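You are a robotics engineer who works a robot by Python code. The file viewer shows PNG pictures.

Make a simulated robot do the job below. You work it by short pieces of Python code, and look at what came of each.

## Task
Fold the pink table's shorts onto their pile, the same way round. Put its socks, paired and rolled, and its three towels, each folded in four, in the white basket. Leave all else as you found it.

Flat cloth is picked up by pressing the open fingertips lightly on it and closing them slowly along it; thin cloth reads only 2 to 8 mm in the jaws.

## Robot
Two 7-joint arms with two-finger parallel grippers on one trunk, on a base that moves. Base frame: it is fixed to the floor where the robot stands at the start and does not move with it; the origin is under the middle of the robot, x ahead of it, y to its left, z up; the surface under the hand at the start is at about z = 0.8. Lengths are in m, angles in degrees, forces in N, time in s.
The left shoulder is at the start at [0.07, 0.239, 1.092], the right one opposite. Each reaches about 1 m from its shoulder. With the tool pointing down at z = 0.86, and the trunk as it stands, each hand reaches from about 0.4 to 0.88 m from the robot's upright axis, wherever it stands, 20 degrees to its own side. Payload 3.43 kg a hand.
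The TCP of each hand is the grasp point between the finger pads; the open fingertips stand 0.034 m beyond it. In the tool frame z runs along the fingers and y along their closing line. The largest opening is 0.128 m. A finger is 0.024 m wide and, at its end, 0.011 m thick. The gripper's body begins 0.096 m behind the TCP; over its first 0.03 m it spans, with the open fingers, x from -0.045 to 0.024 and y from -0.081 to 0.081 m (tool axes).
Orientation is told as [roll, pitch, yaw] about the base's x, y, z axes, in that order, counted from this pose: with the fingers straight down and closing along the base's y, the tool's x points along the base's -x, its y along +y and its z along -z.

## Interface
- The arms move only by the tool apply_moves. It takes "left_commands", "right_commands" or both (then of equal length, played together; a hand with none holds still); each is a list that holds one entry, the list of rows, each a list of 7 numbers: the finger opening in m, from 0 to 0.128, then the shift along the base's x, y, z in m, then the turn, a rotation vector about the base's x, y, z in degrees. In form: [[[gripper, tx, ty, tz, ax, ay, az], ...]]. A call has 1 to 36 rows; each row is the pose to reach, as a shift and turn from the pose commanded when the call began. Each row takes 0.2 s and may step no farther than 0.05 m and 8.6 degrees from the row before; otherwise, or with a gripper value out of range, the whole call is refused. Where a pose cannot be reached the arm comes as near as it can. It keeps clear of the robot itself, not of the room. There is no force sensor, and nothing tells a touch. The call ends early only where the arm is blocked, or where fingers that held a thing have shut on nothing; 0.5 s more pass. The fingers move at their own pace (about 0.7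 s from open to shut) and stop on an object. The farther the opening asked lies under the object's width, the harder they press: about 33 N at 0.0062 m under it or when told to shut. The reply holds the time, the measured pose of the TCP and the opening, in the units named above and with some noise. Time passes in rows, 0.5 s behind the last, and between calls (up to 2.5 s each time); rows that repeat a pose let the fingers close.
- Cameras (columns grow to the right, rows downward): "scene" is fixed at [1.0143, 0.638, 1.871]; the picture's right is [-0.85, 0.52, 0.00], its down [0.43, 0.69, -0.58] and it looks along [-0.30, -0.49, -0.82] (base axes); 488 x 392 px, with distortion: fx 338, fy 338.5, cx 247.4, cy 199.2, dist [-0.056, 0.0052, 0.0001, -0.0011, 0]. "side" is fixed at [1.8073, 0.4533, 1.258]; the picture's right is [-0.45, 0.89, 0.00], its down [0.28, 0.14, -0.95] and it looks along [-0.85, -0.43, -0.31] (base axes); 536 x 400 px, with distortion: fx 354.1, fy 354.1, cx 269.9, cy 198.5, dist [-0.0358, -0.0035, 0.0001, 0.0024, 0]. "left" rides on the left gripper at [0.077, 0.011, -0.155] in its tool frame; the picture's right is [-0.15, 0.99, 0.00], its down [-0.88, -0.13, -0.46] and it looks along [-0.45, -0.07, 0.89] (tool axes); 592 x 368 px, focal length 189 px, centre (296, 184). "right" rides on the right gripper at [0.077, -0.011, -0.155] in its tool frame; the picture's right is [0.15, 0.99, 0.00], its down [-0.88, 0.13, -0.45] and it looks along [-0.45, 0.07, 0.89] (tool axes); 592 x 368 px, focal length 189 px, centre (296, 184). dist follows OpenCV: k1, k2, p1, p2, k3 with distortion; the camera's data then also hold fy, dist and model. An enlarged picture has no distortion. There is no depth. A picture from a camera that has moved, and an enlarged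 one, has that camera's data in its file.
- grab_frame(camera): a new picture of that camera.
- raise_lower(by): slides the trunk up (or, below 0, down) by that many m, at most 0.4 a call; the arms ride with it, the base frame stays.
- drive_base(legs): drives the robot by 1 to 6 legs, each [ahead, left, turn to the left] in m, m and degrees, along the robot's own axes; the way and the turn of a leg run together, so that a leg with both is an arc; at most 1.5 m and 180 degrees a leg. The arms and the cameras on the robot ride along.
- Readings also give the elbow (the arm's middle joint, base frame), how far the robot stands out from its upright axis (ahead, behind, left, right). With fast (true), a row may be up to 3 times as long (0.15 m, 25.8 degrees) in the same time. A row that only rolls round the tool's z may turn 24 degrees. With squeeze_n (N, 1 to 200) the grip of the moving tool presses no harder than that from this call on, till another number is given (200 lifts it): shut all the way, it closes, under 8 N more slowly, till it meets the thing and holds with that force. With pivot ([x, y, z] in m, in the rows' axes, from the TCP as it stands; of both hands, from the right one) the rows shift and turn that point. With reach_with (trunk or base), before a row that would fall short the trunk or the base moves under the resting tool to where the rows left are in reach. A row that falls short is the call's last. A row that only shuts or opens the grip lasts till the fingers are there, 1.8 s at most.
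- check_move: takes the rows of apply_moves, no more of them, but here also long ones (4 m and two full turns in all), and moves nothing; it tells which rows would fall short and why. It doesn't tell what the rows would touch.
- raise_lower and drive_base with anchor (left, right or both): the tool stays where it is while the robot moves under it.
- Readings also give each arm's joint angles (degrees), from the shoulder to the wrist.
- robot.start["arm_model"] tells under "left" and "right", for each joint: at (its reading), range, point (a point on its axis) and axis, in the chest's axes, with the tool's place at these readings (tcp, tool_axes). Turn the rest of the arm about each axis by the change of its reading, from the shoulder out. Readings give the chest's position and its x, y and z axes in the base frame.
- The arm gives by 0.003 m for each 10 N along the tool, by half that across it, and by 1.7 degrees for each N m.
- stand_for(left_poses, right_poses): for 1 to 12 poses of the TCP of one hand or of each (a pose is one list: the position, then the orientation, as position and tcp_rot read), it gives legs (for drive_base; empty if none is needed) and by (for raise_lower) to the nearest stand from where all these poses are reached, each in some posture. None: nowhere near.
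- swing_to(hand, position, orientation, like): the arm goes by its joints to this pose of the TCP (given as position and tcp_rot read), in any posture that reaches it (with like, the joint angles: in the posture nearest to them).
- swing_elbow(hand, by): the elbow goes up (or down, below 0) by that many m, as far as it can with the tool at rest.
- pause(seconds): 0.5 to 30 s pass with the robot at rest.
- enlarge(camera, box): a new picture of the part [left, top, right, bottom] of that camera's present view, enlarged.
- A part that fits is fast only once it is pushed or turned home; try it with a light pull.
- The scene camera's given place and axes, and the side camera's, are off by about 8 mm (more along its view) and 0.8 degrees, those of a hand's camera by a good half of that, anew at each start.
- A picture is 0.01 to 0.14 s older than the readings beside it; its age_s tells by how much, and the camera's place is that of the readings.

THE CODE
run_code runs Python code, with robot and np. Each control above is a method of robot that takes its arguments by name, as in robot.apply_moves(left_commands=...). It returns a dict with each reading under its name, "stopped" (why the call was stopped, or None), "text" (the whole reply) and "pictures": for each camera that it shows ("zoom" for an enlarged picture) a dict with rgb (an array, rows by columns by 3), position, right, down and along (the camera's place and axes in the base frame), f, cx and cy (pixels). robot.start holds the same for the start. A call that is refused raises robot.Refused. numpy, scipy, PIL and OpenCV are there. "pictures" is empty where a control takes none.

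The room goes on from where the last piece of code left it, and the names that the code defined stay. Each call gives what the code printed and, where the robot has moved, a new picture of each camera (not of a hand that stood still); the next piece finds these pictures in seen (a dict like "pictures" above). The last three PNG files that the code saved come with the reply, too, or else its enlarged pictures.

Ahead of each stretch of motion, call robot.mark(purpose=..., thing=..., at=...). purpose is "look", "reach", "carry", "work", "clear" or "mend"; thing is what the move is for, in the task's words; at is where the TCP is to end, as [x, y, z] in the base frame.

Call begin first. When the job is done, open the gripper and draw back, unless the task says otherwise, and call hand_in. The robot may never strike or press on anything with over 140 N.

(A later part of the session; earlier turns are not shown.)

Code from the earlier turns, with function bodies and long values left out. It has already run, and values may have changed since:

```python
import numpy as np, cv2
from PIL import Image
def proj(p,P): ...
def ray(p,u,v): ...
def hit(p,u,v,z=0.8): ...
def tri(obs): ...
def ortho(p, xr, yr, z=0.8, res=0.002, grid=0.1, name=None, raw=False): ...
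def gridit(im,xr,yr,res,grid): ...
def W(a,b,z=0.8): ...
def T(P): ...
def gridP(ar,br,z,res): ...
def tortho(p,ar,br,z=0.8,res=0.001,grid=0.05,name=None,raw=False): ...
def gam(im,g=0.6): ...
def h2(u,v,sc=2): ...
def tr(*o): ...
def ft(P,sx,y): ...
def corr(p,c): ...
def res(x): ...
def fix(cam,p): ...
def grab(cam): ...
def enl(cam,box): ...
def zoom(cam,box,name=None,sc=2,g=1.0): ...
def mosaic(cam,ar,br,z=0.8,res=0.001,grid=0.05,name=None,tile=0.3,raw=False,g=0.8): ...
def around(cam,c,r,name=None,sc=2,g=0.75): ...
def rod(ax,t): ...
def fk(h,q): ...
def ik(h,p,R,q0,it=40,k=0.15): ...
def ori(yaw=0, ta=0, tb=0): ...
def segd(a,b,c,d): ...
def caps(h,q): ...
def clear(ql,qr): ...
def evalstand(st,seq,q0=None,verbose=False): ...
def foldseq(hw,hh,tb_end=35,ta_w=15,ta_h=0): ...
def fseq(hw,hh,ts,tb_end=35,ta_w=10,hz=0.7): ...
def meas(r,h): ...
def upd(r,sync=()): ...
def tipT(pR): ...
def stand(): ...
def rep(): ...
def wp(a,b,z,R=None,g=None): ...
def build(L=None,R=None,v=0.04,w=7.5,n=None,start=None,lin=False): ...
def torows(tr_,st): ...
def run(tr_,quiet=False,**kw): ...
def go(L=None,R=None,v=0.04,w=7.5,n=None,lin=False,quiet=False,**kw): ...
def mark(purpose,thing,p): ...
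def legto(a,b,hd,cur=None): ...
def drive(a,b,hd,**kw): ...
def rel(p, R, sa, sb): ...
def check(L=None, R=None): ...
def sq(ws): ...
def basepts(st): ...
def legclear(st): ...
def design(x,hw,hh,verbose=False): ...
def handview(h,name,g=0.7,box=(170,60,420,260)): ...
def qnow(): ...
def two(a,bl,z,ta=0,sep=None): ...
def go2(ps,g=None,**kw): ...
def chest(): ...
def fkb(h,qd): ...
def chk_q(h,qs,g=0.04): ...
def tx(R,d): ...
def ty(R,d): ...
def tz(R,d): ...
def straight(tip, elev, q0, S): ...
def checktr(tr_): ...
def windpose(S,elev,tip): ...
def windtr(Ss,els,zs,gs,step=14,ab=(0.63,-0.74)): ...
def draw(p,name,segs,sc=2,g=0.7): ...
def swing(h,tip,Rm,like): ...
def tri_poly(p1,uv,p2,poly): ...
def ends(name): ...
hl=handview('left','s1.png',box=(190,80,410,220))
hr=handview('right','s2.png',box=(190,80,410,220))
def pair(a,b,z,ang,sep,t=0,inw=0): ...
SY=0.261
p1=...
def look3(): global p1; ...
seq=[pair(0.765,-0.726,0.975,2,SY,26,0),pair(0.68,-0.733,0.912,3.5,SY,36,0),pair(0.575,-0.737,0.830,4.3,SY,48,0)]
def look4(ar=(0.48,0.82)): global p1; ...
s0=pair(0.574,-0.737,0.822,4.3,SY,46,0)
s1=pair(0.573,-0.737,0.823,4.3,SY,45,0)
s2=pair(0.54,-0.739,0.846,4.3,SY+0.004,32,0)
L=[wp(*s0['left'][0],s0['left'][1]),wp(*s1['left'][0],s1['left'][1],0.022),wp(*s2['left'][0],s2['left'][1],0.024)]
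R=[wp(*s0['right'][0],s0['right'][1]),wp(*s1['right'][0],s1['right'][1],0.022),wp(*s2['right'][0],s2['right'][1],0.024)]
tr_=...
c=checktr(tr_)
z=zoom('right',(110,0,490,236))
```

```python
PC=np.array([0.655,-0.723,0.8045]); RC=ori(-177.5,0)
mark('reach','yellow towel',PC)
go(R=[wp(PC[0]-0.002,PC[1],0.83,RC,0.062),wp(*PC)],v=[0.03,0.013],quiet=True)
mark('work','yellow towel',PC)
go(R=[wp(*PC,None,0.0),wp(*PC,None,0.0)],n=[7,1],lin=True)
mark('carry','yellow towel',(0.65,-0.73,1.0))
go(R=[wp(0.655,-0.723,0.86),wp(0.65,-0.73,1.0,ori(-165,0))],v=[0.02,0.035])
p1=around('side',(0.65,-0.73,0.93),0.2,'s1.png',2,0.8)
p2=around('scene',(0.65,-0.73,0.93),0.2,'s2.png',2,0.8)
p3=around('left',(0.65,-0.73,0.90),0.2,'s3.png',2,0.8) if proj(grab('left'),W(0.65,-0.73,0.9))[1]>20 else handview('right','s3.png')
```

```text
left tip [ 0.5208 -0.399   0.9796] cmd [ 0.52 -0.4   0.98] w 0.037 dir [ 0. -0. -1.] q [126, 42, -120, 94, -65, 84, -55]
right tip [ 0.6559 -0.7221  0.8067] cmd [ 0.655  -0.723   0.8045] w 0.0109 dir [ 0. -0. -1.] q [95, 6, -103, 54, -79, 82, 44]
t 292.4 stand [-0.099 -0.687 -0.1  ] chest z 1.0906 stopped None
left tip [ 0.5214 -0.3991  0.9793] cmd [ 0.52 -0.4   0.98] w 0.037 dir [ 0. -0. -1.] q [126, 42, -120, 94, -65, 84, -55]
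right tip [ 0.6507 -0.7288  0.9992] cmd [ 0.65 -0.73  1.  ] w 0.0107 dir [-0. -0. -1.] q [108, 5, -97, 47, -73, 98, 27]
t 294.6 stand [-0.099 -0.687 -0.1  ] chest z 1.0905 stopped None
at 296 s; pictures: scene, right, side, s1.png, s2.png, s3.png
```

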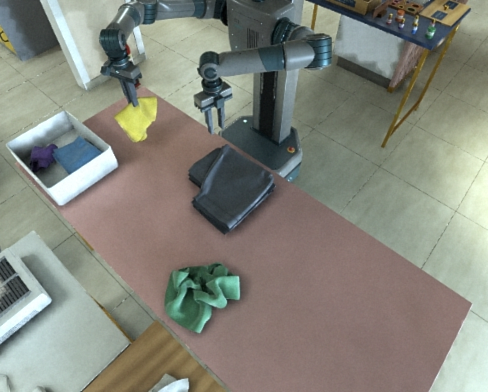

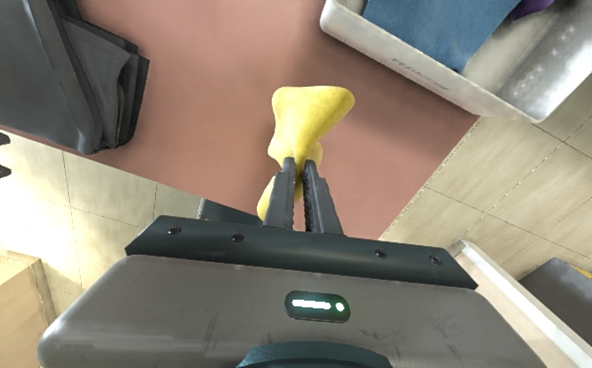

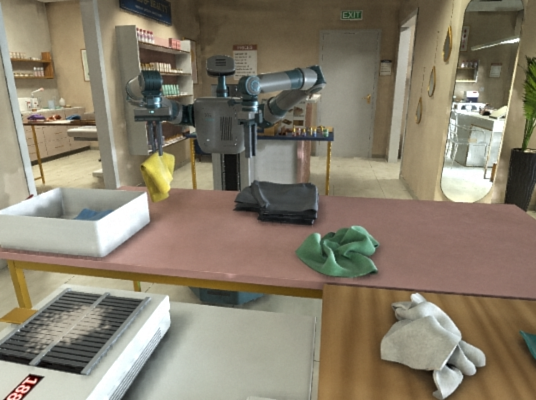

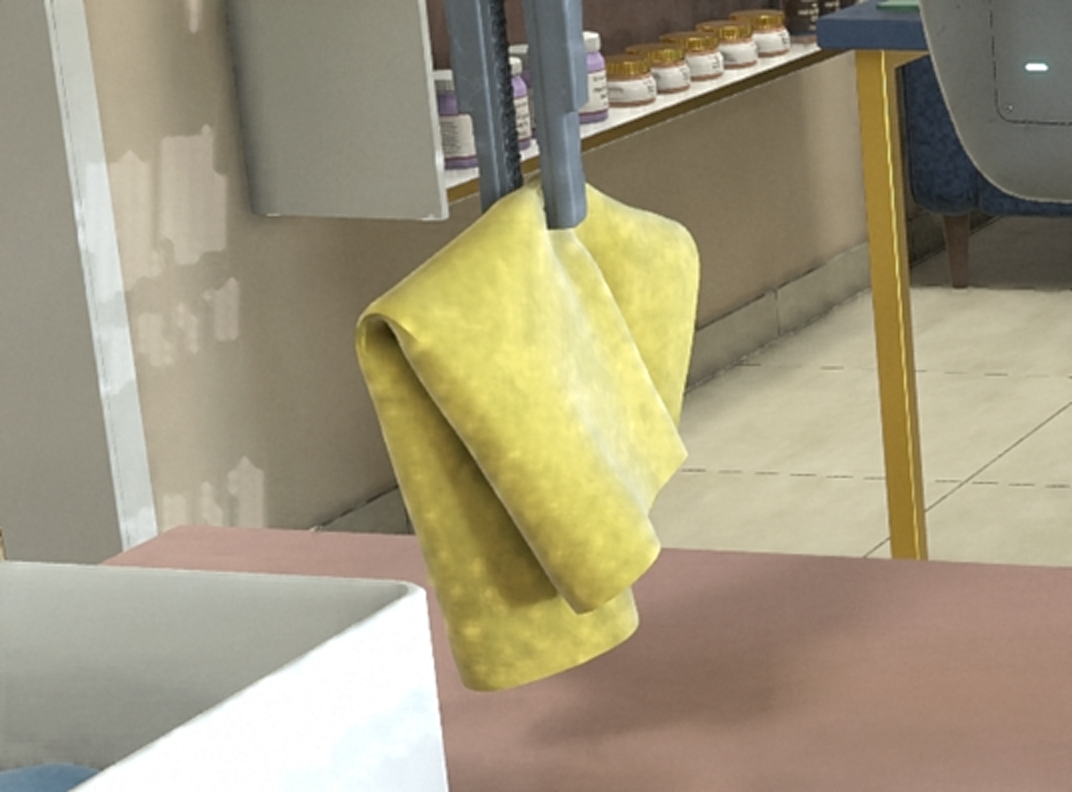

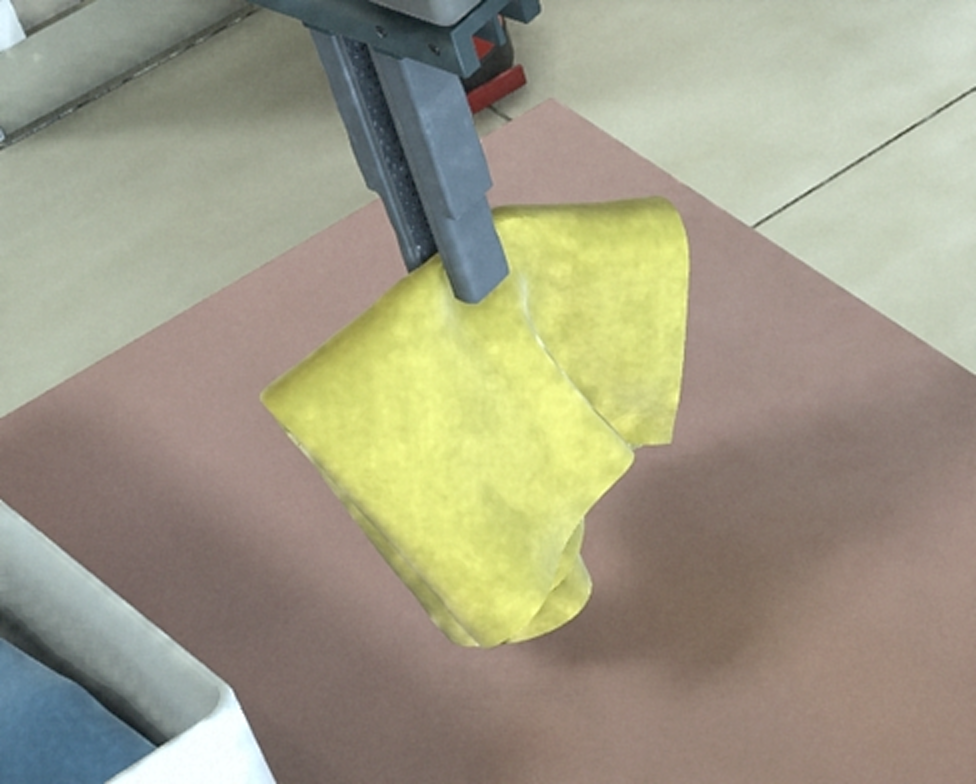

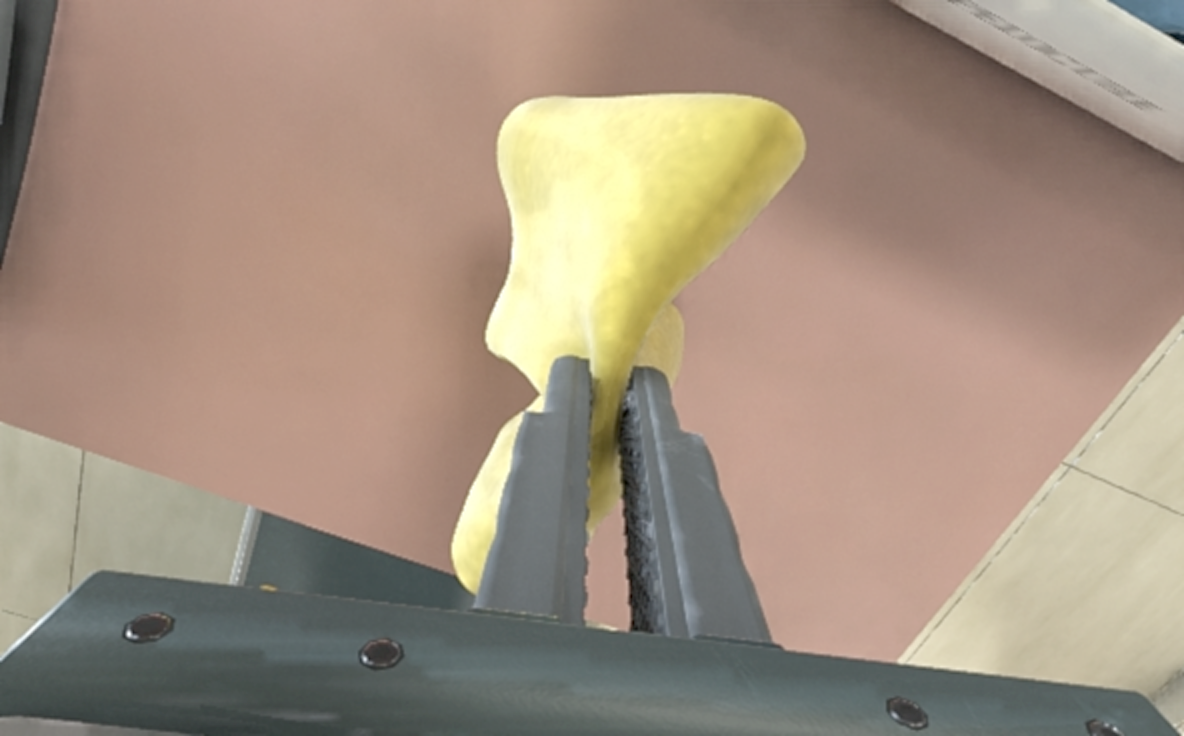

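```python
for nm,u,v in [('far crest',(262,398),(366,318)),('near crest',(675,203),(690,232)),('L flap tube end',(485,645),(582,611)),('R flap tube end',(462,642),(475,688)),('pleat end',(633,455),(686,457)),('R pleat',(591,590),(638,622))]:
    print(nm,tr((p2,*h2(*u)),(p1,*h2(*v))))
pl=grab('left'); print(proj(pl,W(0.65,-0.73,0.9)))
Image.fromarray(pl['rgb']).save('s1.png')
```

```text
far crest (array([ 0.7379, -0.7483,  0.9809]), array([1.3, 1.4]))
near crest (array([ 0.5494, -0.7163,  0.9787]), array([4.9, 4.9]))
L flap tube end (array([ 0.7128, -0.6889,  0.8658]), array([3.4, 3.9]))
R flap tube end (array([ 0.7014, -0.7396,  0.8276]), array([6.2, 7.1]))
pleat end (array([ 0.6163, -0.6923,  0.9015]), array([1.3, 1.4]))
R pleat (array([ 0.6513, -0.7005,  0.8433]), array([0.2, 0.3]))
[   7.88340617 -188.38539855]
at 299 s; pictures: s1.png
```

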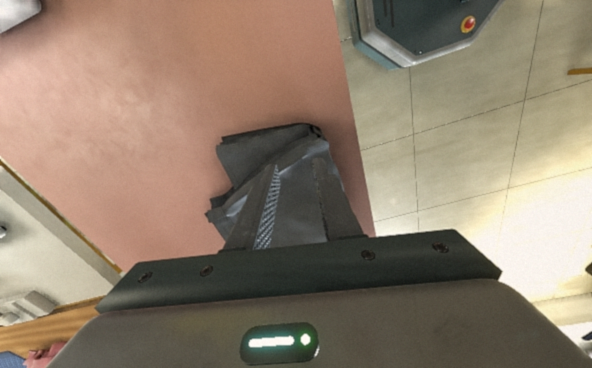

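```python
mark('work','yellow towel',(0.68,-0.75,0.82))
RF=ori(-90,0)
tr_=build(R=[wp(0.485,-0.75,1.0,RF),wp(0.51,-0.75,0.966),wp(0.555,-0.75,0.925),wp(0.61,-0.75,0.875),wp(0.655,-0.75,0.836),wp(0.68,-0.75,0.82)],v=[0.03,0.018,0.022,0.025,0.022,0.016],w=8.3)
c=checktr(tr_); print(c)
def look5(ar=(0.44,0.76),br=(-0.93,-0.57),c=(0.6,-0.75,0.83)):
    global p1,p2
    p1=around('side',c,0.17,'s1.png',2,0.8)
    p2=around('scene',c,0.17,'s2.png',2,0.8)
    tortho(zoom('right',(110,0,490,236)),ar,br,0.812,0.0005,0.05,'s3.png')
if c.startswith('every'): run(tr_); look5()
```

```text
every row is in reach
left tip [ 0.5211 -0.3989  0.9794] cmd [ 0.52 -0.4   0.98] w 0.037 dir [ 0. -0. -1.] q [126, 42, -120, 95, -65, 84, -55]
right tip [ 0.6804 -0.7484  0.8203] cmd [ 0.68 -0.75  0.82] w 0.0088 dir [-0.01 -0.   -1.  ] q [92, 6, -95, 46, -85, 88, -50]
t 304.1 stand [-0.099 -0.687 -0.1  ] chest z 1.0907 stopped None
at 304 s; pictures: scene, right, side, s1.png, s2.png, s3.png
```

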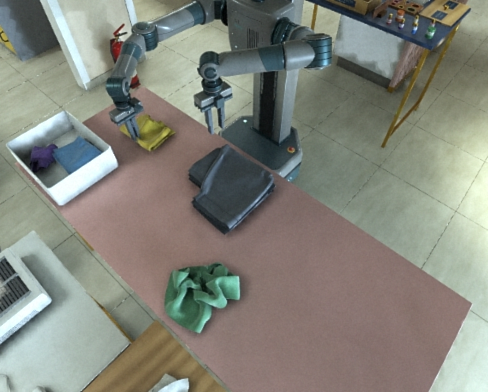

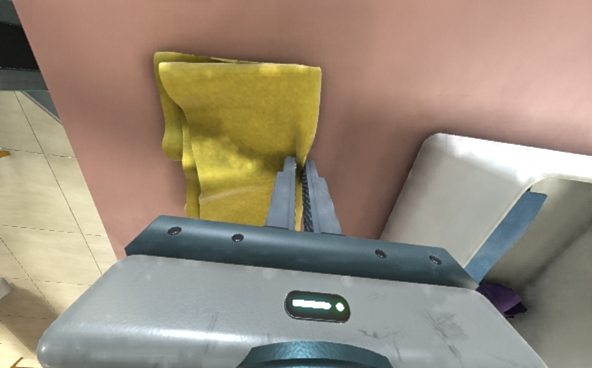

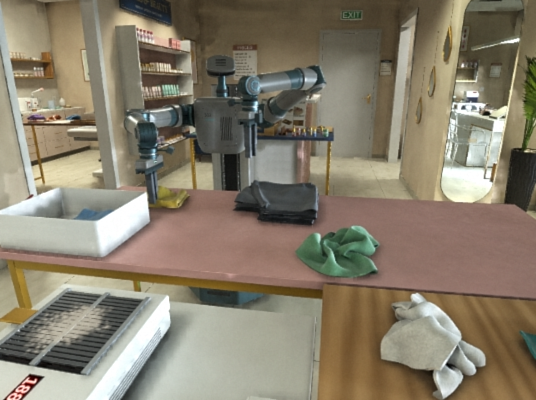

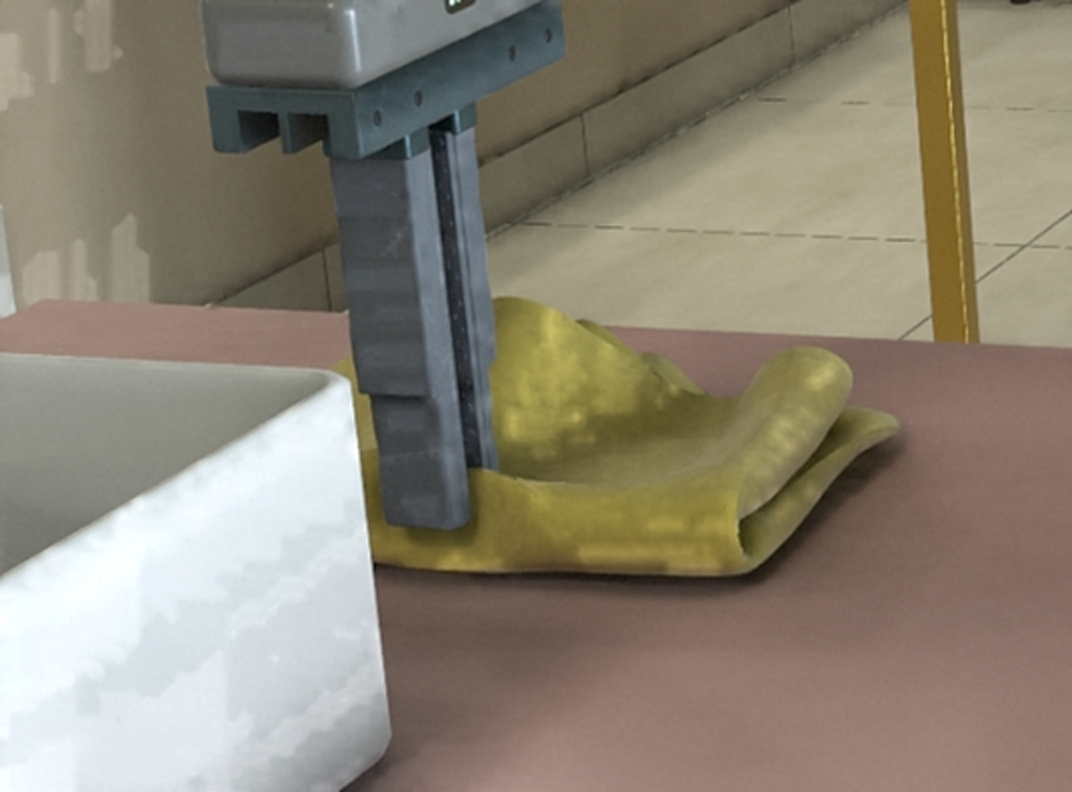

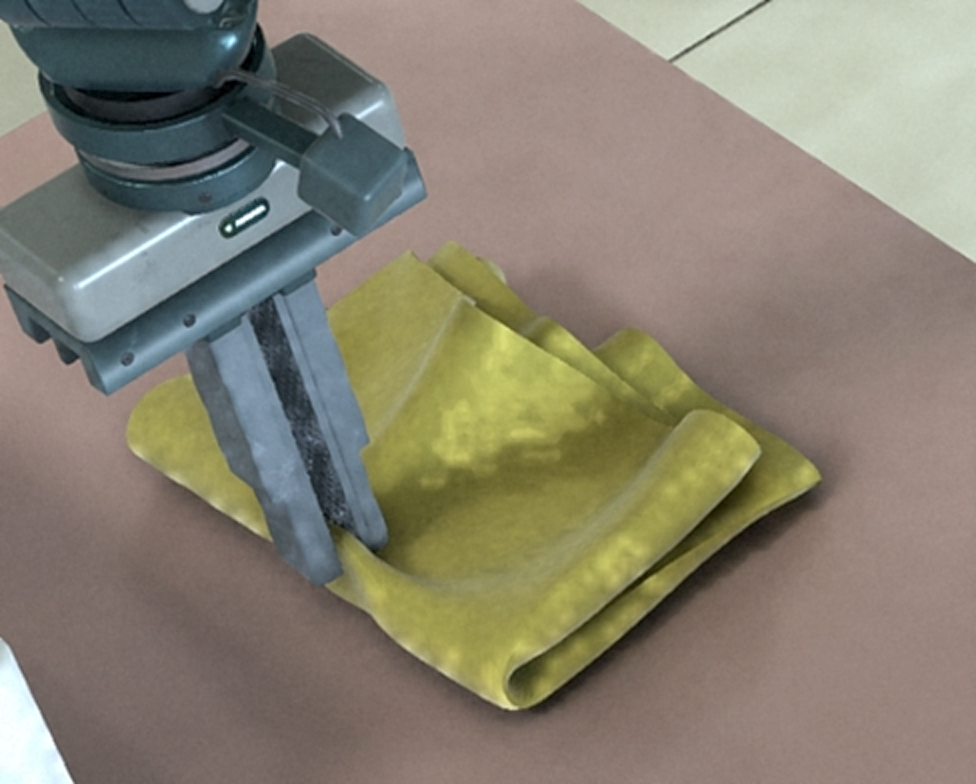

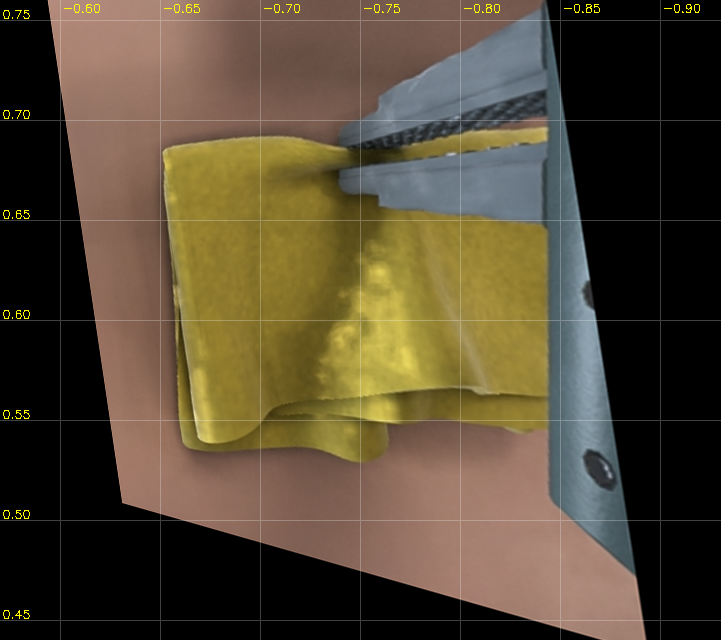

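```python
mark('work','yellow towel',(0.658,-0.75,0.82))
go(R=[wp(0.658,-0.75,0.82)],v=0.008)
look5()
```

```text
left tip [ 0.5211 -0.3991  0.9794] cmd [ 0.52 -0.4   0.98] w 0.037 dir [ 0. -0. -1.] q [126, 42, -120, 94, -65, 84, -55]
right tip [ 0.659  -0.7487  0.8197] cmd [ 0.658 -0.75   0.82 ] w 0.0086 dir [ 0. -0. -1.] q [93, 10, -96, 56, -85, 87, -44]
t 305.3 stand [-0.099 -0.687 -0.1  ] chest z 1.0907 stopped None
at 305 s; pictures: scene, right, side, s1.png, s2.png, s3.png
```

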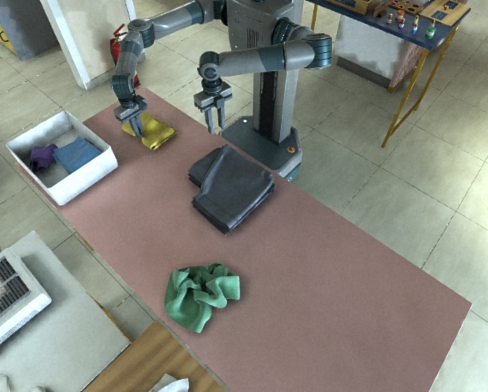

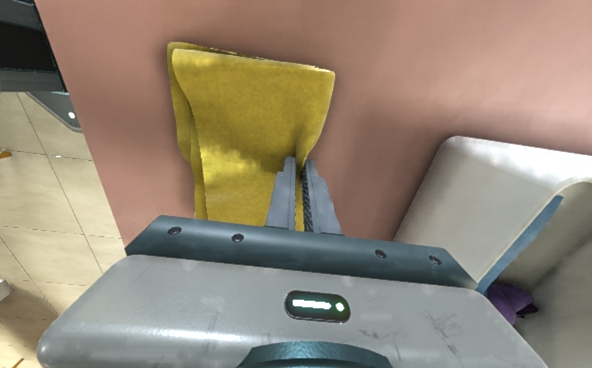

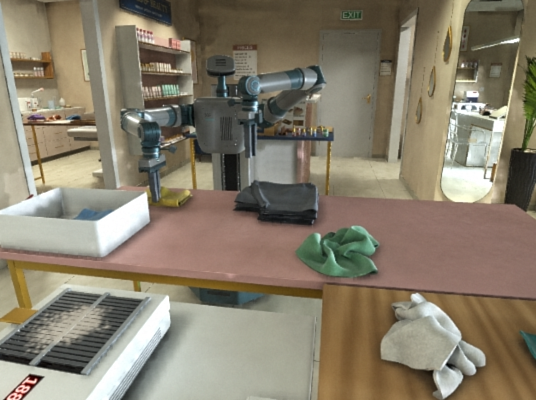

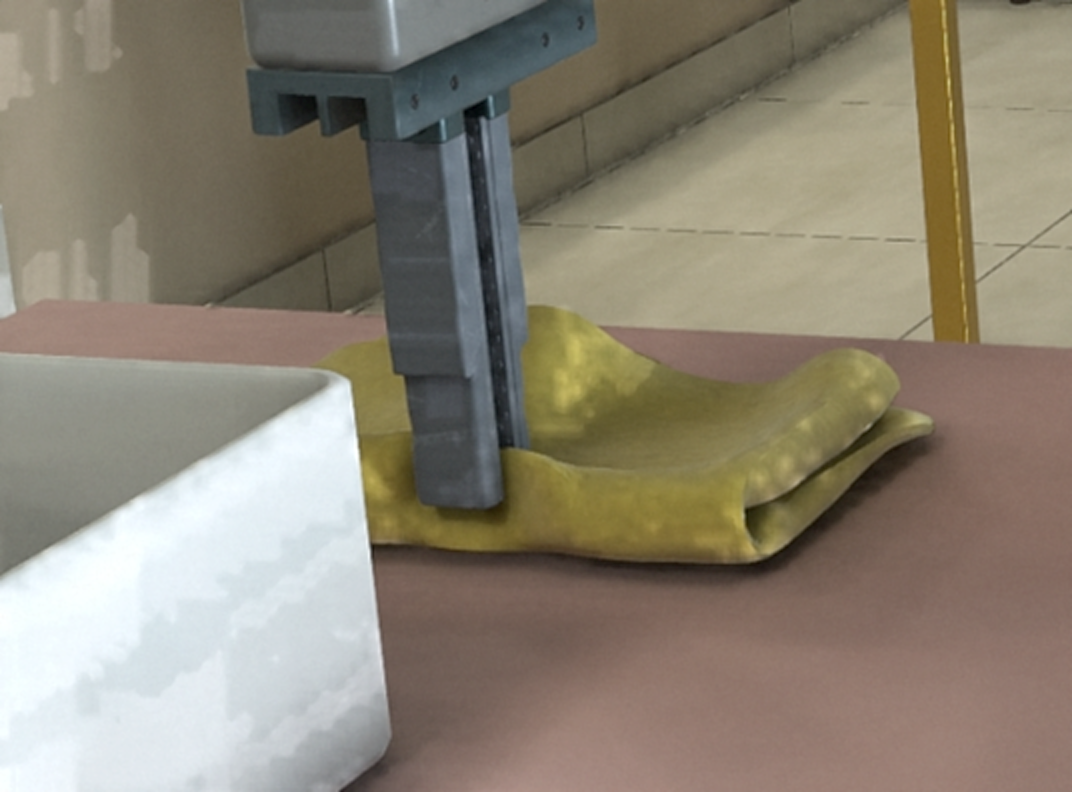

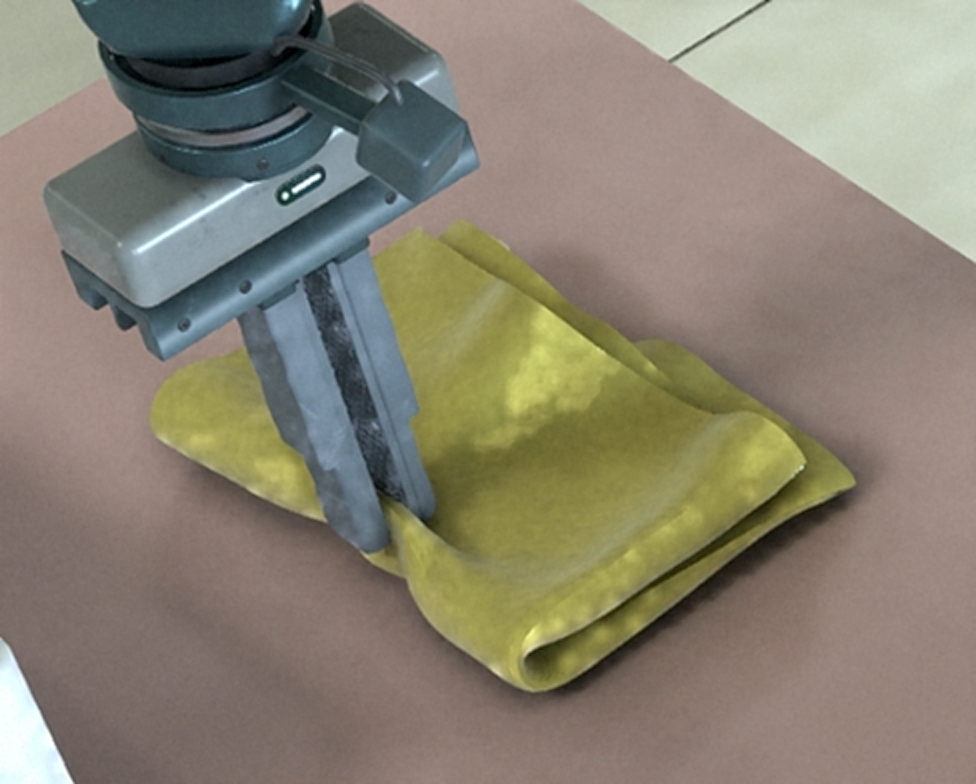

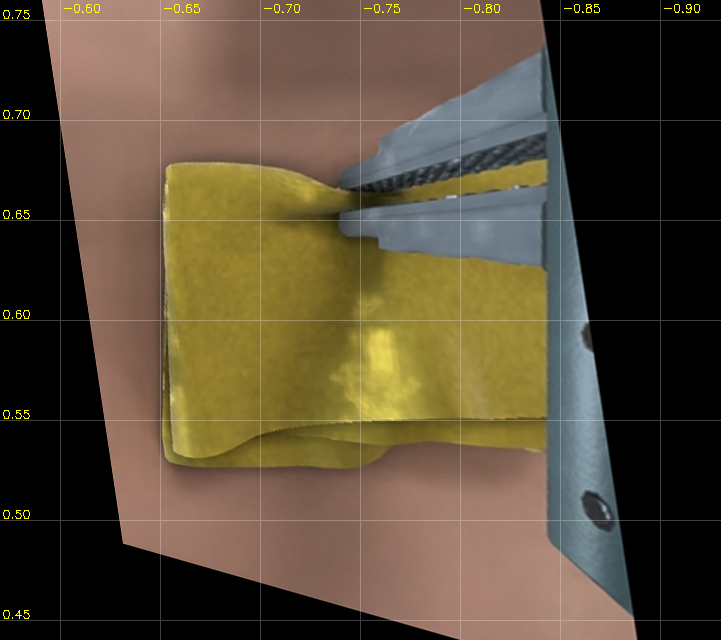

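```python
h_=pair(0.66,-0.752,0.862,0,0.142,0,14)
print(evalstand((*stand(),1.09),sq([h_,pair(0.66,-0.752,0.812,0,0.142,0,14),pair(0.64,-0.752,1.10,0,0.142,0,14)]),qnow(),verbose=True))
mark('reach','yellow towel',h_['left'][0])
tr_=build(L=[wp(0.55,-0.46,0.965,ori(82,0,-3),0.04),wp(0.61,-0.58,0.925,ori(87,0,-9),0.046),wp(*h_['left'][0],h_['left'][1],0.046)],
          R=[wp(0.664,-0.75,0.823,None,0.04),wp(0.664,-0.775,0.862,ori(-90,0,6),0.046),wp(*h_['right'][0],h_['right'][1],0.046)],v=0.04,n=[3,4,4])
c=checktr(tr_); print(c)
def look6(ar=(0.48,0.74),br=(-0.90,-0.60),c=(0.6,-0.75,0.83),z=0.82):
    global p1,p2,hl,hr
    p1=around('side',c,0.17,'s1.png',2,0.8)
    hl=zoom('left',(150,20,450,206)); hr=zoom('right',(150,20,450,206))
    Image.fromarray(gam(np.vstack([hl['rgb'],hr['rgb']]),0.8)).save('s2.png')
    Image.fromarray(gam(np.hstack([tortho(hl,ar,br,z,0.0005),tortho(hr,ar,br,z,0.0005)]),0.8)).save('s3.png')
if c.startswith('every'): run(tr_); look6()
```

```text
[0. 0.] 0.099 [[102, 8, -113, 53, -56, 72, -52], [92, 23, -89, 60, -78, 84, -53]]
[0. 0.] 0.099 [[98, 8, -114, 53, -58, 68, -52], [88, 23, -90, 60, -80, 81, -54]]
[0. 0.] 0.099 [[117, 3, -108, 38, -49, 94, -55], [112, 18, -91, 48, -66, 101, -55]]
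(np.float64(0.0), np.float64(0.099), 14)
every row is in reach
left tip [ 0.6612 -0.68    0.8612] cmd [ 0.66  -0.681  0.862] w 0.0459 dir [ 0.   -0.24 -0.97] q [102, 9, -112, 56, -58, 71, -50]
right tip [ 0.6613 -0.8223  0.8609] cmd [ 0.66  -0.823  0.862] w 0.0458 dir [-0.    0.24 -0.97] q [92, 24, -88, 63, -79, 85, -52]
t 308.9 stand [-0.099 -0.687 -0.1  ] chest z 1.0904 stopped None
at 309 s; pictures: scene, right, left, side, s1.png, s2.png, s3.png
```

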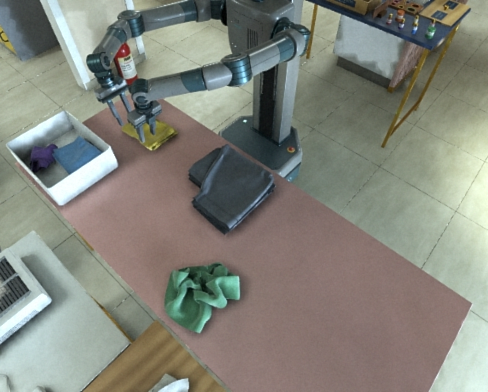

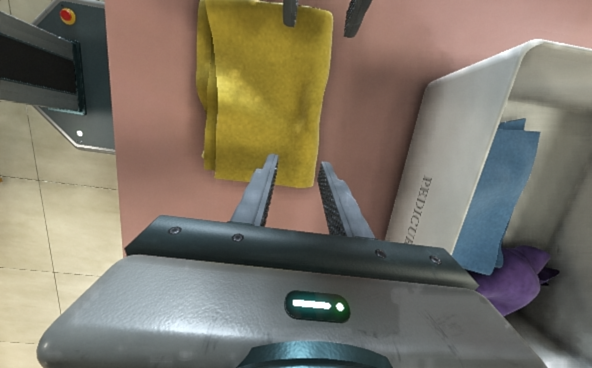

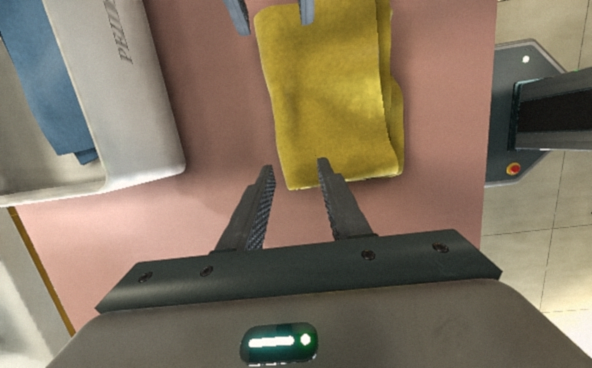

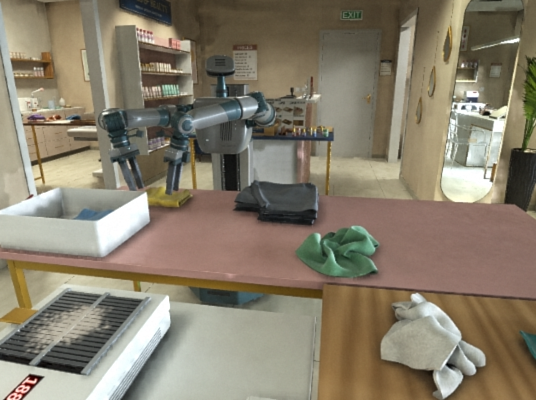

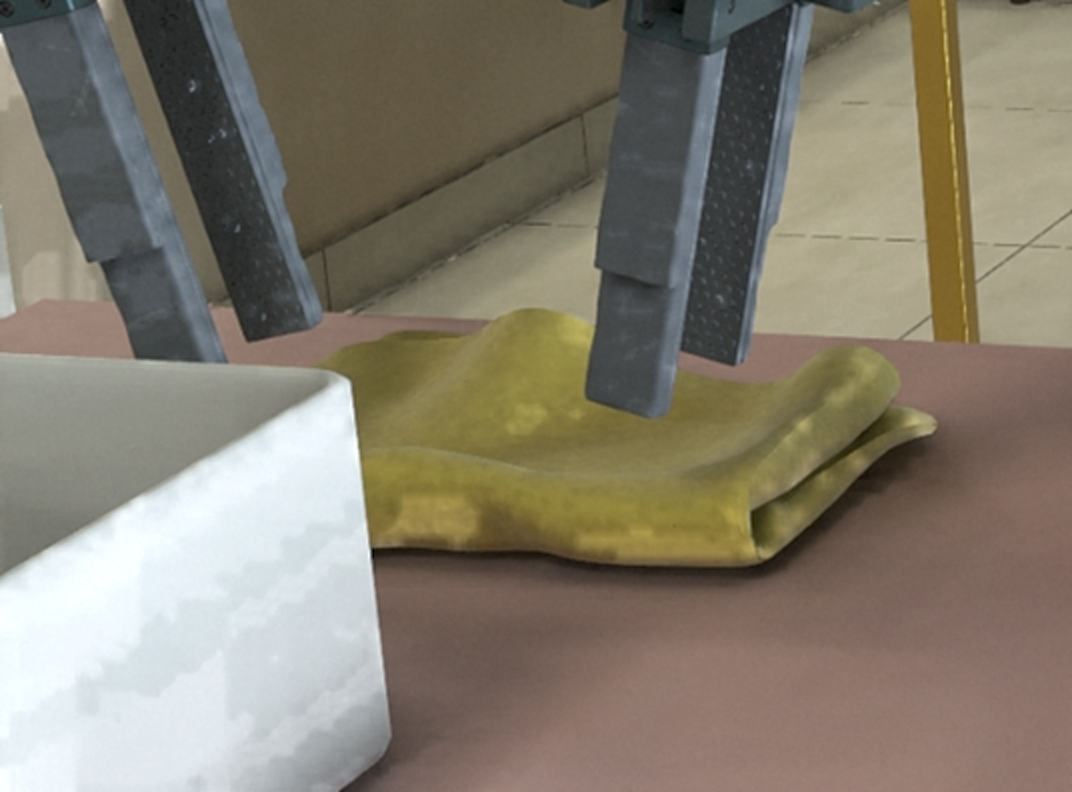

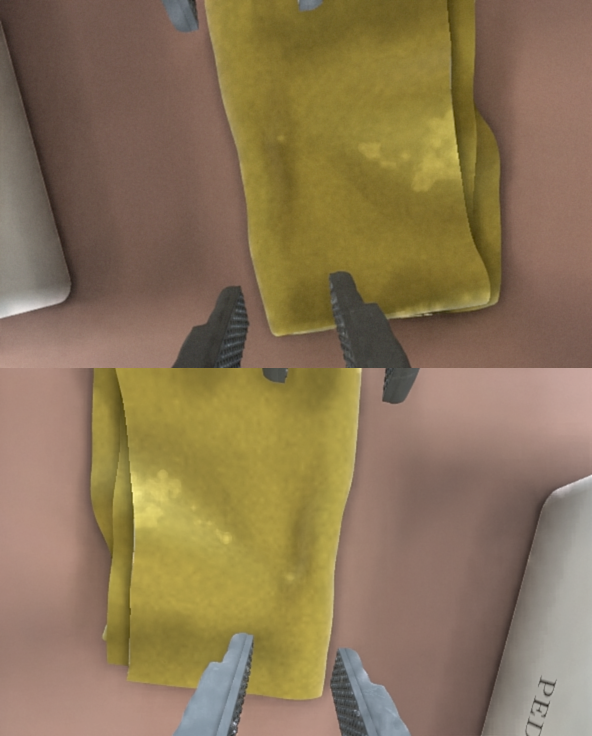

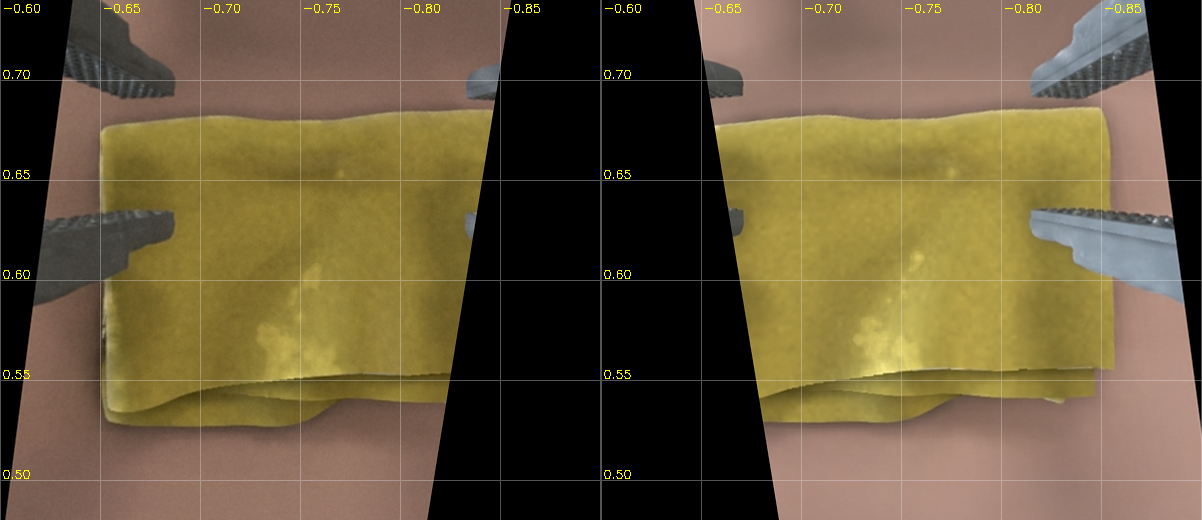

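```python
g0=pair(0.665,-0.752,0.814,2.4,0.142,0,14); g1=pair(0.652,-0.752,0.8145,2.4,0.142,0,14)
def go3(seq,g=None,**kw):
    gs=g if isinstance(g,list) else [g]*len(seq)
    ex={k:kw.pop(k) for k in ('quiet',) if k in kw}
    t=build(L=[wp(*x['left'][0],x['left'][1],gg) for x,gg in zip(seq,gs)],R=[wp(*x['right'][0],x['right'][1],gg) for x,gg in zip(seq,gs)],**kw)
    c=checktr(t)
    if not c.startswith('every'): print(c); raise RuntimeError('unreachable')
    return run(t,**ex)
mark('reach','yellow towel',g0['left'][0])
go3([pair(0.666,-0.752,0.838,2.4,0.142,0,14),g0],0.044,v=[0.024,0.012],quiet=True)
mark('work','yellow towel',g1['left'][0])
go3([g1,g1],0.0,n=[5,1],lin=True)
up=[pair(0.645,-0.752,0.87,2,0.142,0,14),pair(0.61,-0.76,0.98,1,0.142,3,14),pair(0.57,-0.78,1.09,0,0.142,5,14)]
mark('carry','yellow towel',up[-1]['left'][0])
go3(up,v=[0.022,0.035,0.04])
p1=around('side',(0.57,-0.78,1.02),0.2,'s1.png',2,0.8)
p2=around('scene',(0.57,-0.78,1.02),0.2,'s2.png',2,0.8)
for st in [(0.19,-0.69,-4),(0.2,-0.72,-3),(0.2,-0.75,0)]:
    for t in (0,6):
        print(st,t,evalstand((*st,1.09),sq([pair(0.85,-0.815,1.0,0,0.142,t,14),pair(0.99,-0.815,0.845,0,0.142,t,14)]),qnow()))
```

```text
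left tip [ 0.6507 -0.6807  0.8157] cmd [ 0.649  -0.6811  0.8145] w 0.0083 dir [ 0.01 -0.25 -0.97] q [100, 10, -115, 61, -59, 65, -45]
right tip [ 0.6572 -0.8219  0.8164] cmd [ 0.655  -0.8229  0.8145] w 0.0091 dir [-0.01  0.24 -0.97] q [89, 24, -89, 64, -81, 82, -54]
t 312.1 stand [-0.099 -0.687 -0.1  ] chest z 1.0911 stopped None
left tip [ 0.5709 -0.7083  1.0892] cmd [ 0.57  -0.709  1.09 ] w 0.0082 dir [ 0.08 -0.24 -0.97] q [124, 13, -108, 72, -52, 78, -36]
right tip [ 0.5702 -0.8495  1.0899] cmd [ 0.57  -0.851  1.09 ] w 0.0082 dir [ 0.08  0.24 -0.97] q [110, 33, -83, 80, -70, 97, -38]
t 315.6 stand [-0.099 -0.687 -0.1  ] chest z 1.0915 stopped None
(0.19, -0.69, -4) 0 (np.float64(0.0), np.float64(0.099), 21)
(0.19, -0.69, -4) 6 (np.float64(0.0), np.float64(0.099), 25)
(0.2, -0.72, -3) 0 (np.float64(0.0), np.float64(0.099), 22)
(0.2, -0.72, -3) 6 (np.float64(0.0), np.float64(0.099), 26)
(0.2, -0.75, 0) 0 (np.float64(0.0), np.float64(0.099), 23)
(0.2, -0.75, 0) 6 (np.float64(0.0), np.float64(0.099), 26)
at 316 s; pictures: scene, right, left, side, s1.png, s2.png
```

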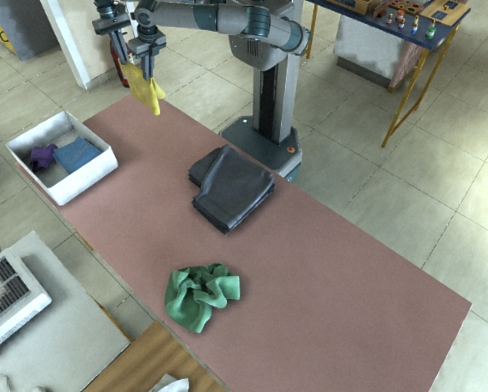

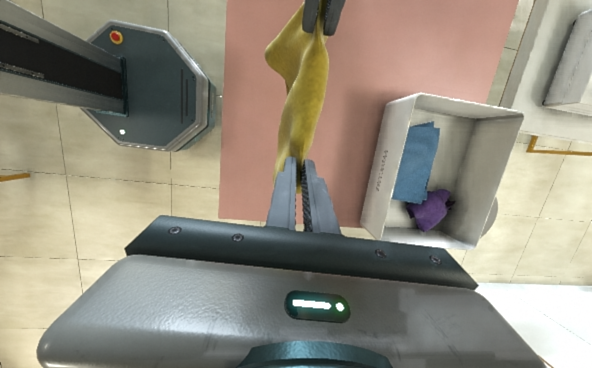

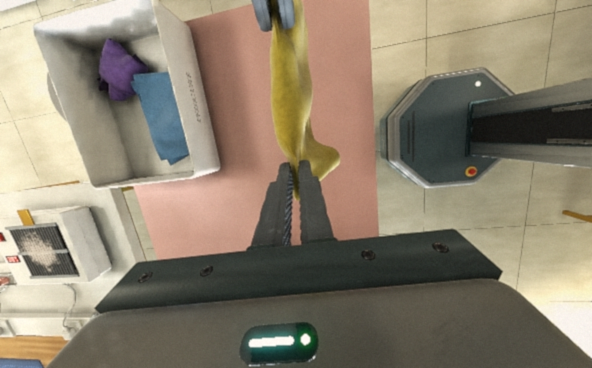

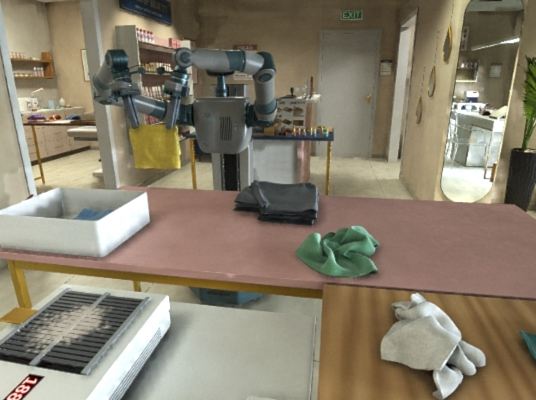

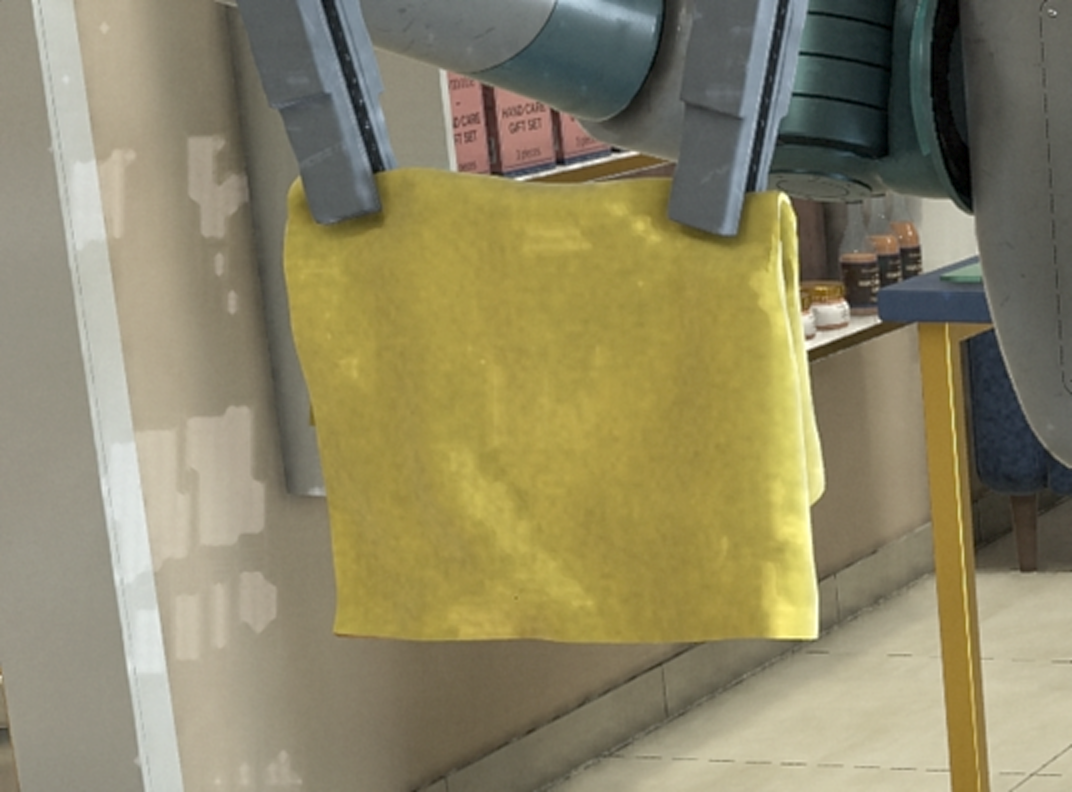

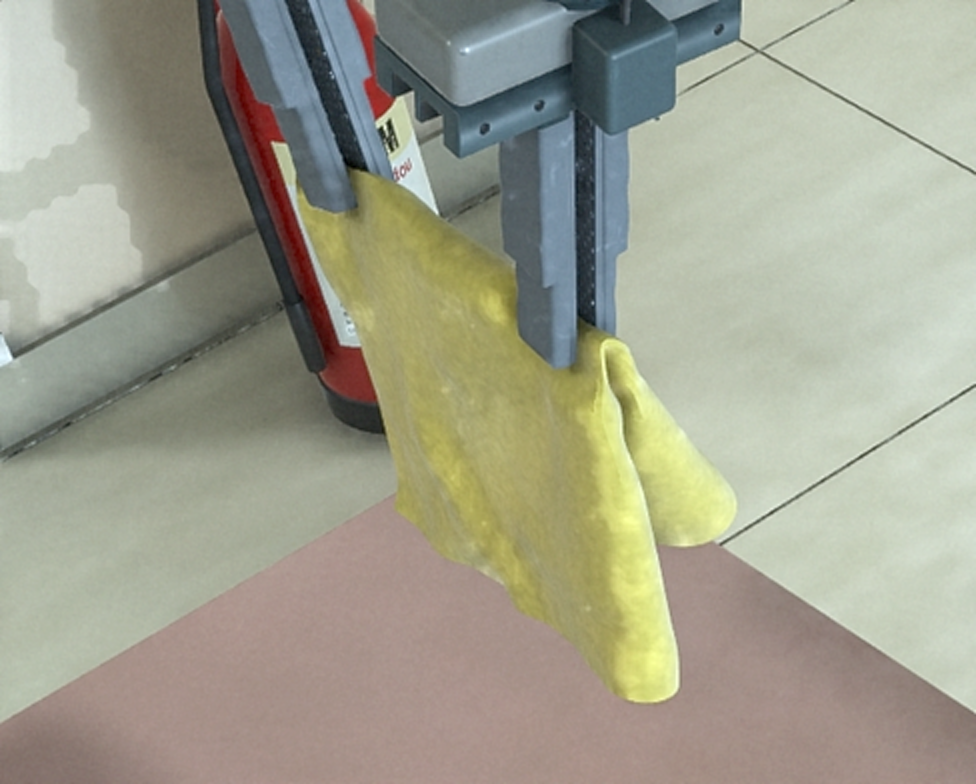

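```python
print('long L',tr((p2,*h2(655,700)),(p1,*h2(815,637))))
print('long R',tr((p2,*h2(397,510)),(p1,*h2(334,634))))
print('short L',tr((p2,*h2(700,545)),(p1,*h2(815,500))))
mark('carry','yellow towel',(0.86,-0.742,1.015))
drive(0.195,-0.71,-2)
go3([pair(0.885,-0.813,1.04,0,0.142,5,14),pair(0.862,-0.813,1.014,0,0.142,5,14)],v=[0.025,0.015])
def look7():
    global p1,p2,hl,hr
    p1=around('side',(0.92,-0.81,0.92),0.22,'s1.png',2,0.9)
    p2=around('scene',(0.92,-0.83,0.88),0.22,'s2.png',2,0.9)
    hl=zoom('left',(150,20,450,206)); hr=zoom('right',(150,20,450,206))
    Image.fromarray(cv2.resize(gam(np.vstack([hl['rgb'],hr['rgb']]),0.8),None,fx=1.5,fy=1.5,interpolation=cv2.INTER_CUBIC)).save('s3.png')
look7()
```

```text
long L (array([ 0.5969, -0.6679,  0.9405]), array([1.2, 1.3]))
long R (array([ 0.5865, -0.8699,  0.9304]), array([0.9, 1.1]))
short L (array([ 0.5454, -0.6867,  0.9819]), array([1.1, 1.1]))
left tip [ 0.865  -0.7473  1.0882] cmd [ 0.865  -0.7473  1.0882] w 0.0082 dir [ 0.08 -0.24 -0.97] q [124, 13, -108, 72, -52, 78, -36]
right tip [ 0.8607 -0.8883  1.0891] cmd [ 0.8607 -0.8883  1.0891] w 0.0082 dir [ 0.09  0.24 -0.97] q [110, 33, -83, 80, -70, 97, -38]
t 319.4 stand [ 0.192 -0.711 -1.5  ] chest z 1.0914 stopped None
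left tip [ 0.8611 -0.7414  1.0143] cmd [ 0.862 -0.742  1.014] w 0.0082 dir [ 0.09 -0.24 -0.97] q [120, 15, -110, 81, -57, 70, -31]
right tip [ 0.8621 -0.8832  1.0143] cmd [ 0.862 -0.884  1.014] w 0.0082 dir [ 0.09  0.24 -0.97] q [104, 35, -84, 86, -74, 91, -38]
t 322.2 stand [ 0.192 -0.711 -1.5  ] chest z 1.0915 stopped None
at 323 s; pictures: scene, right, left, side, s1.png, s2.png, s3.png
```

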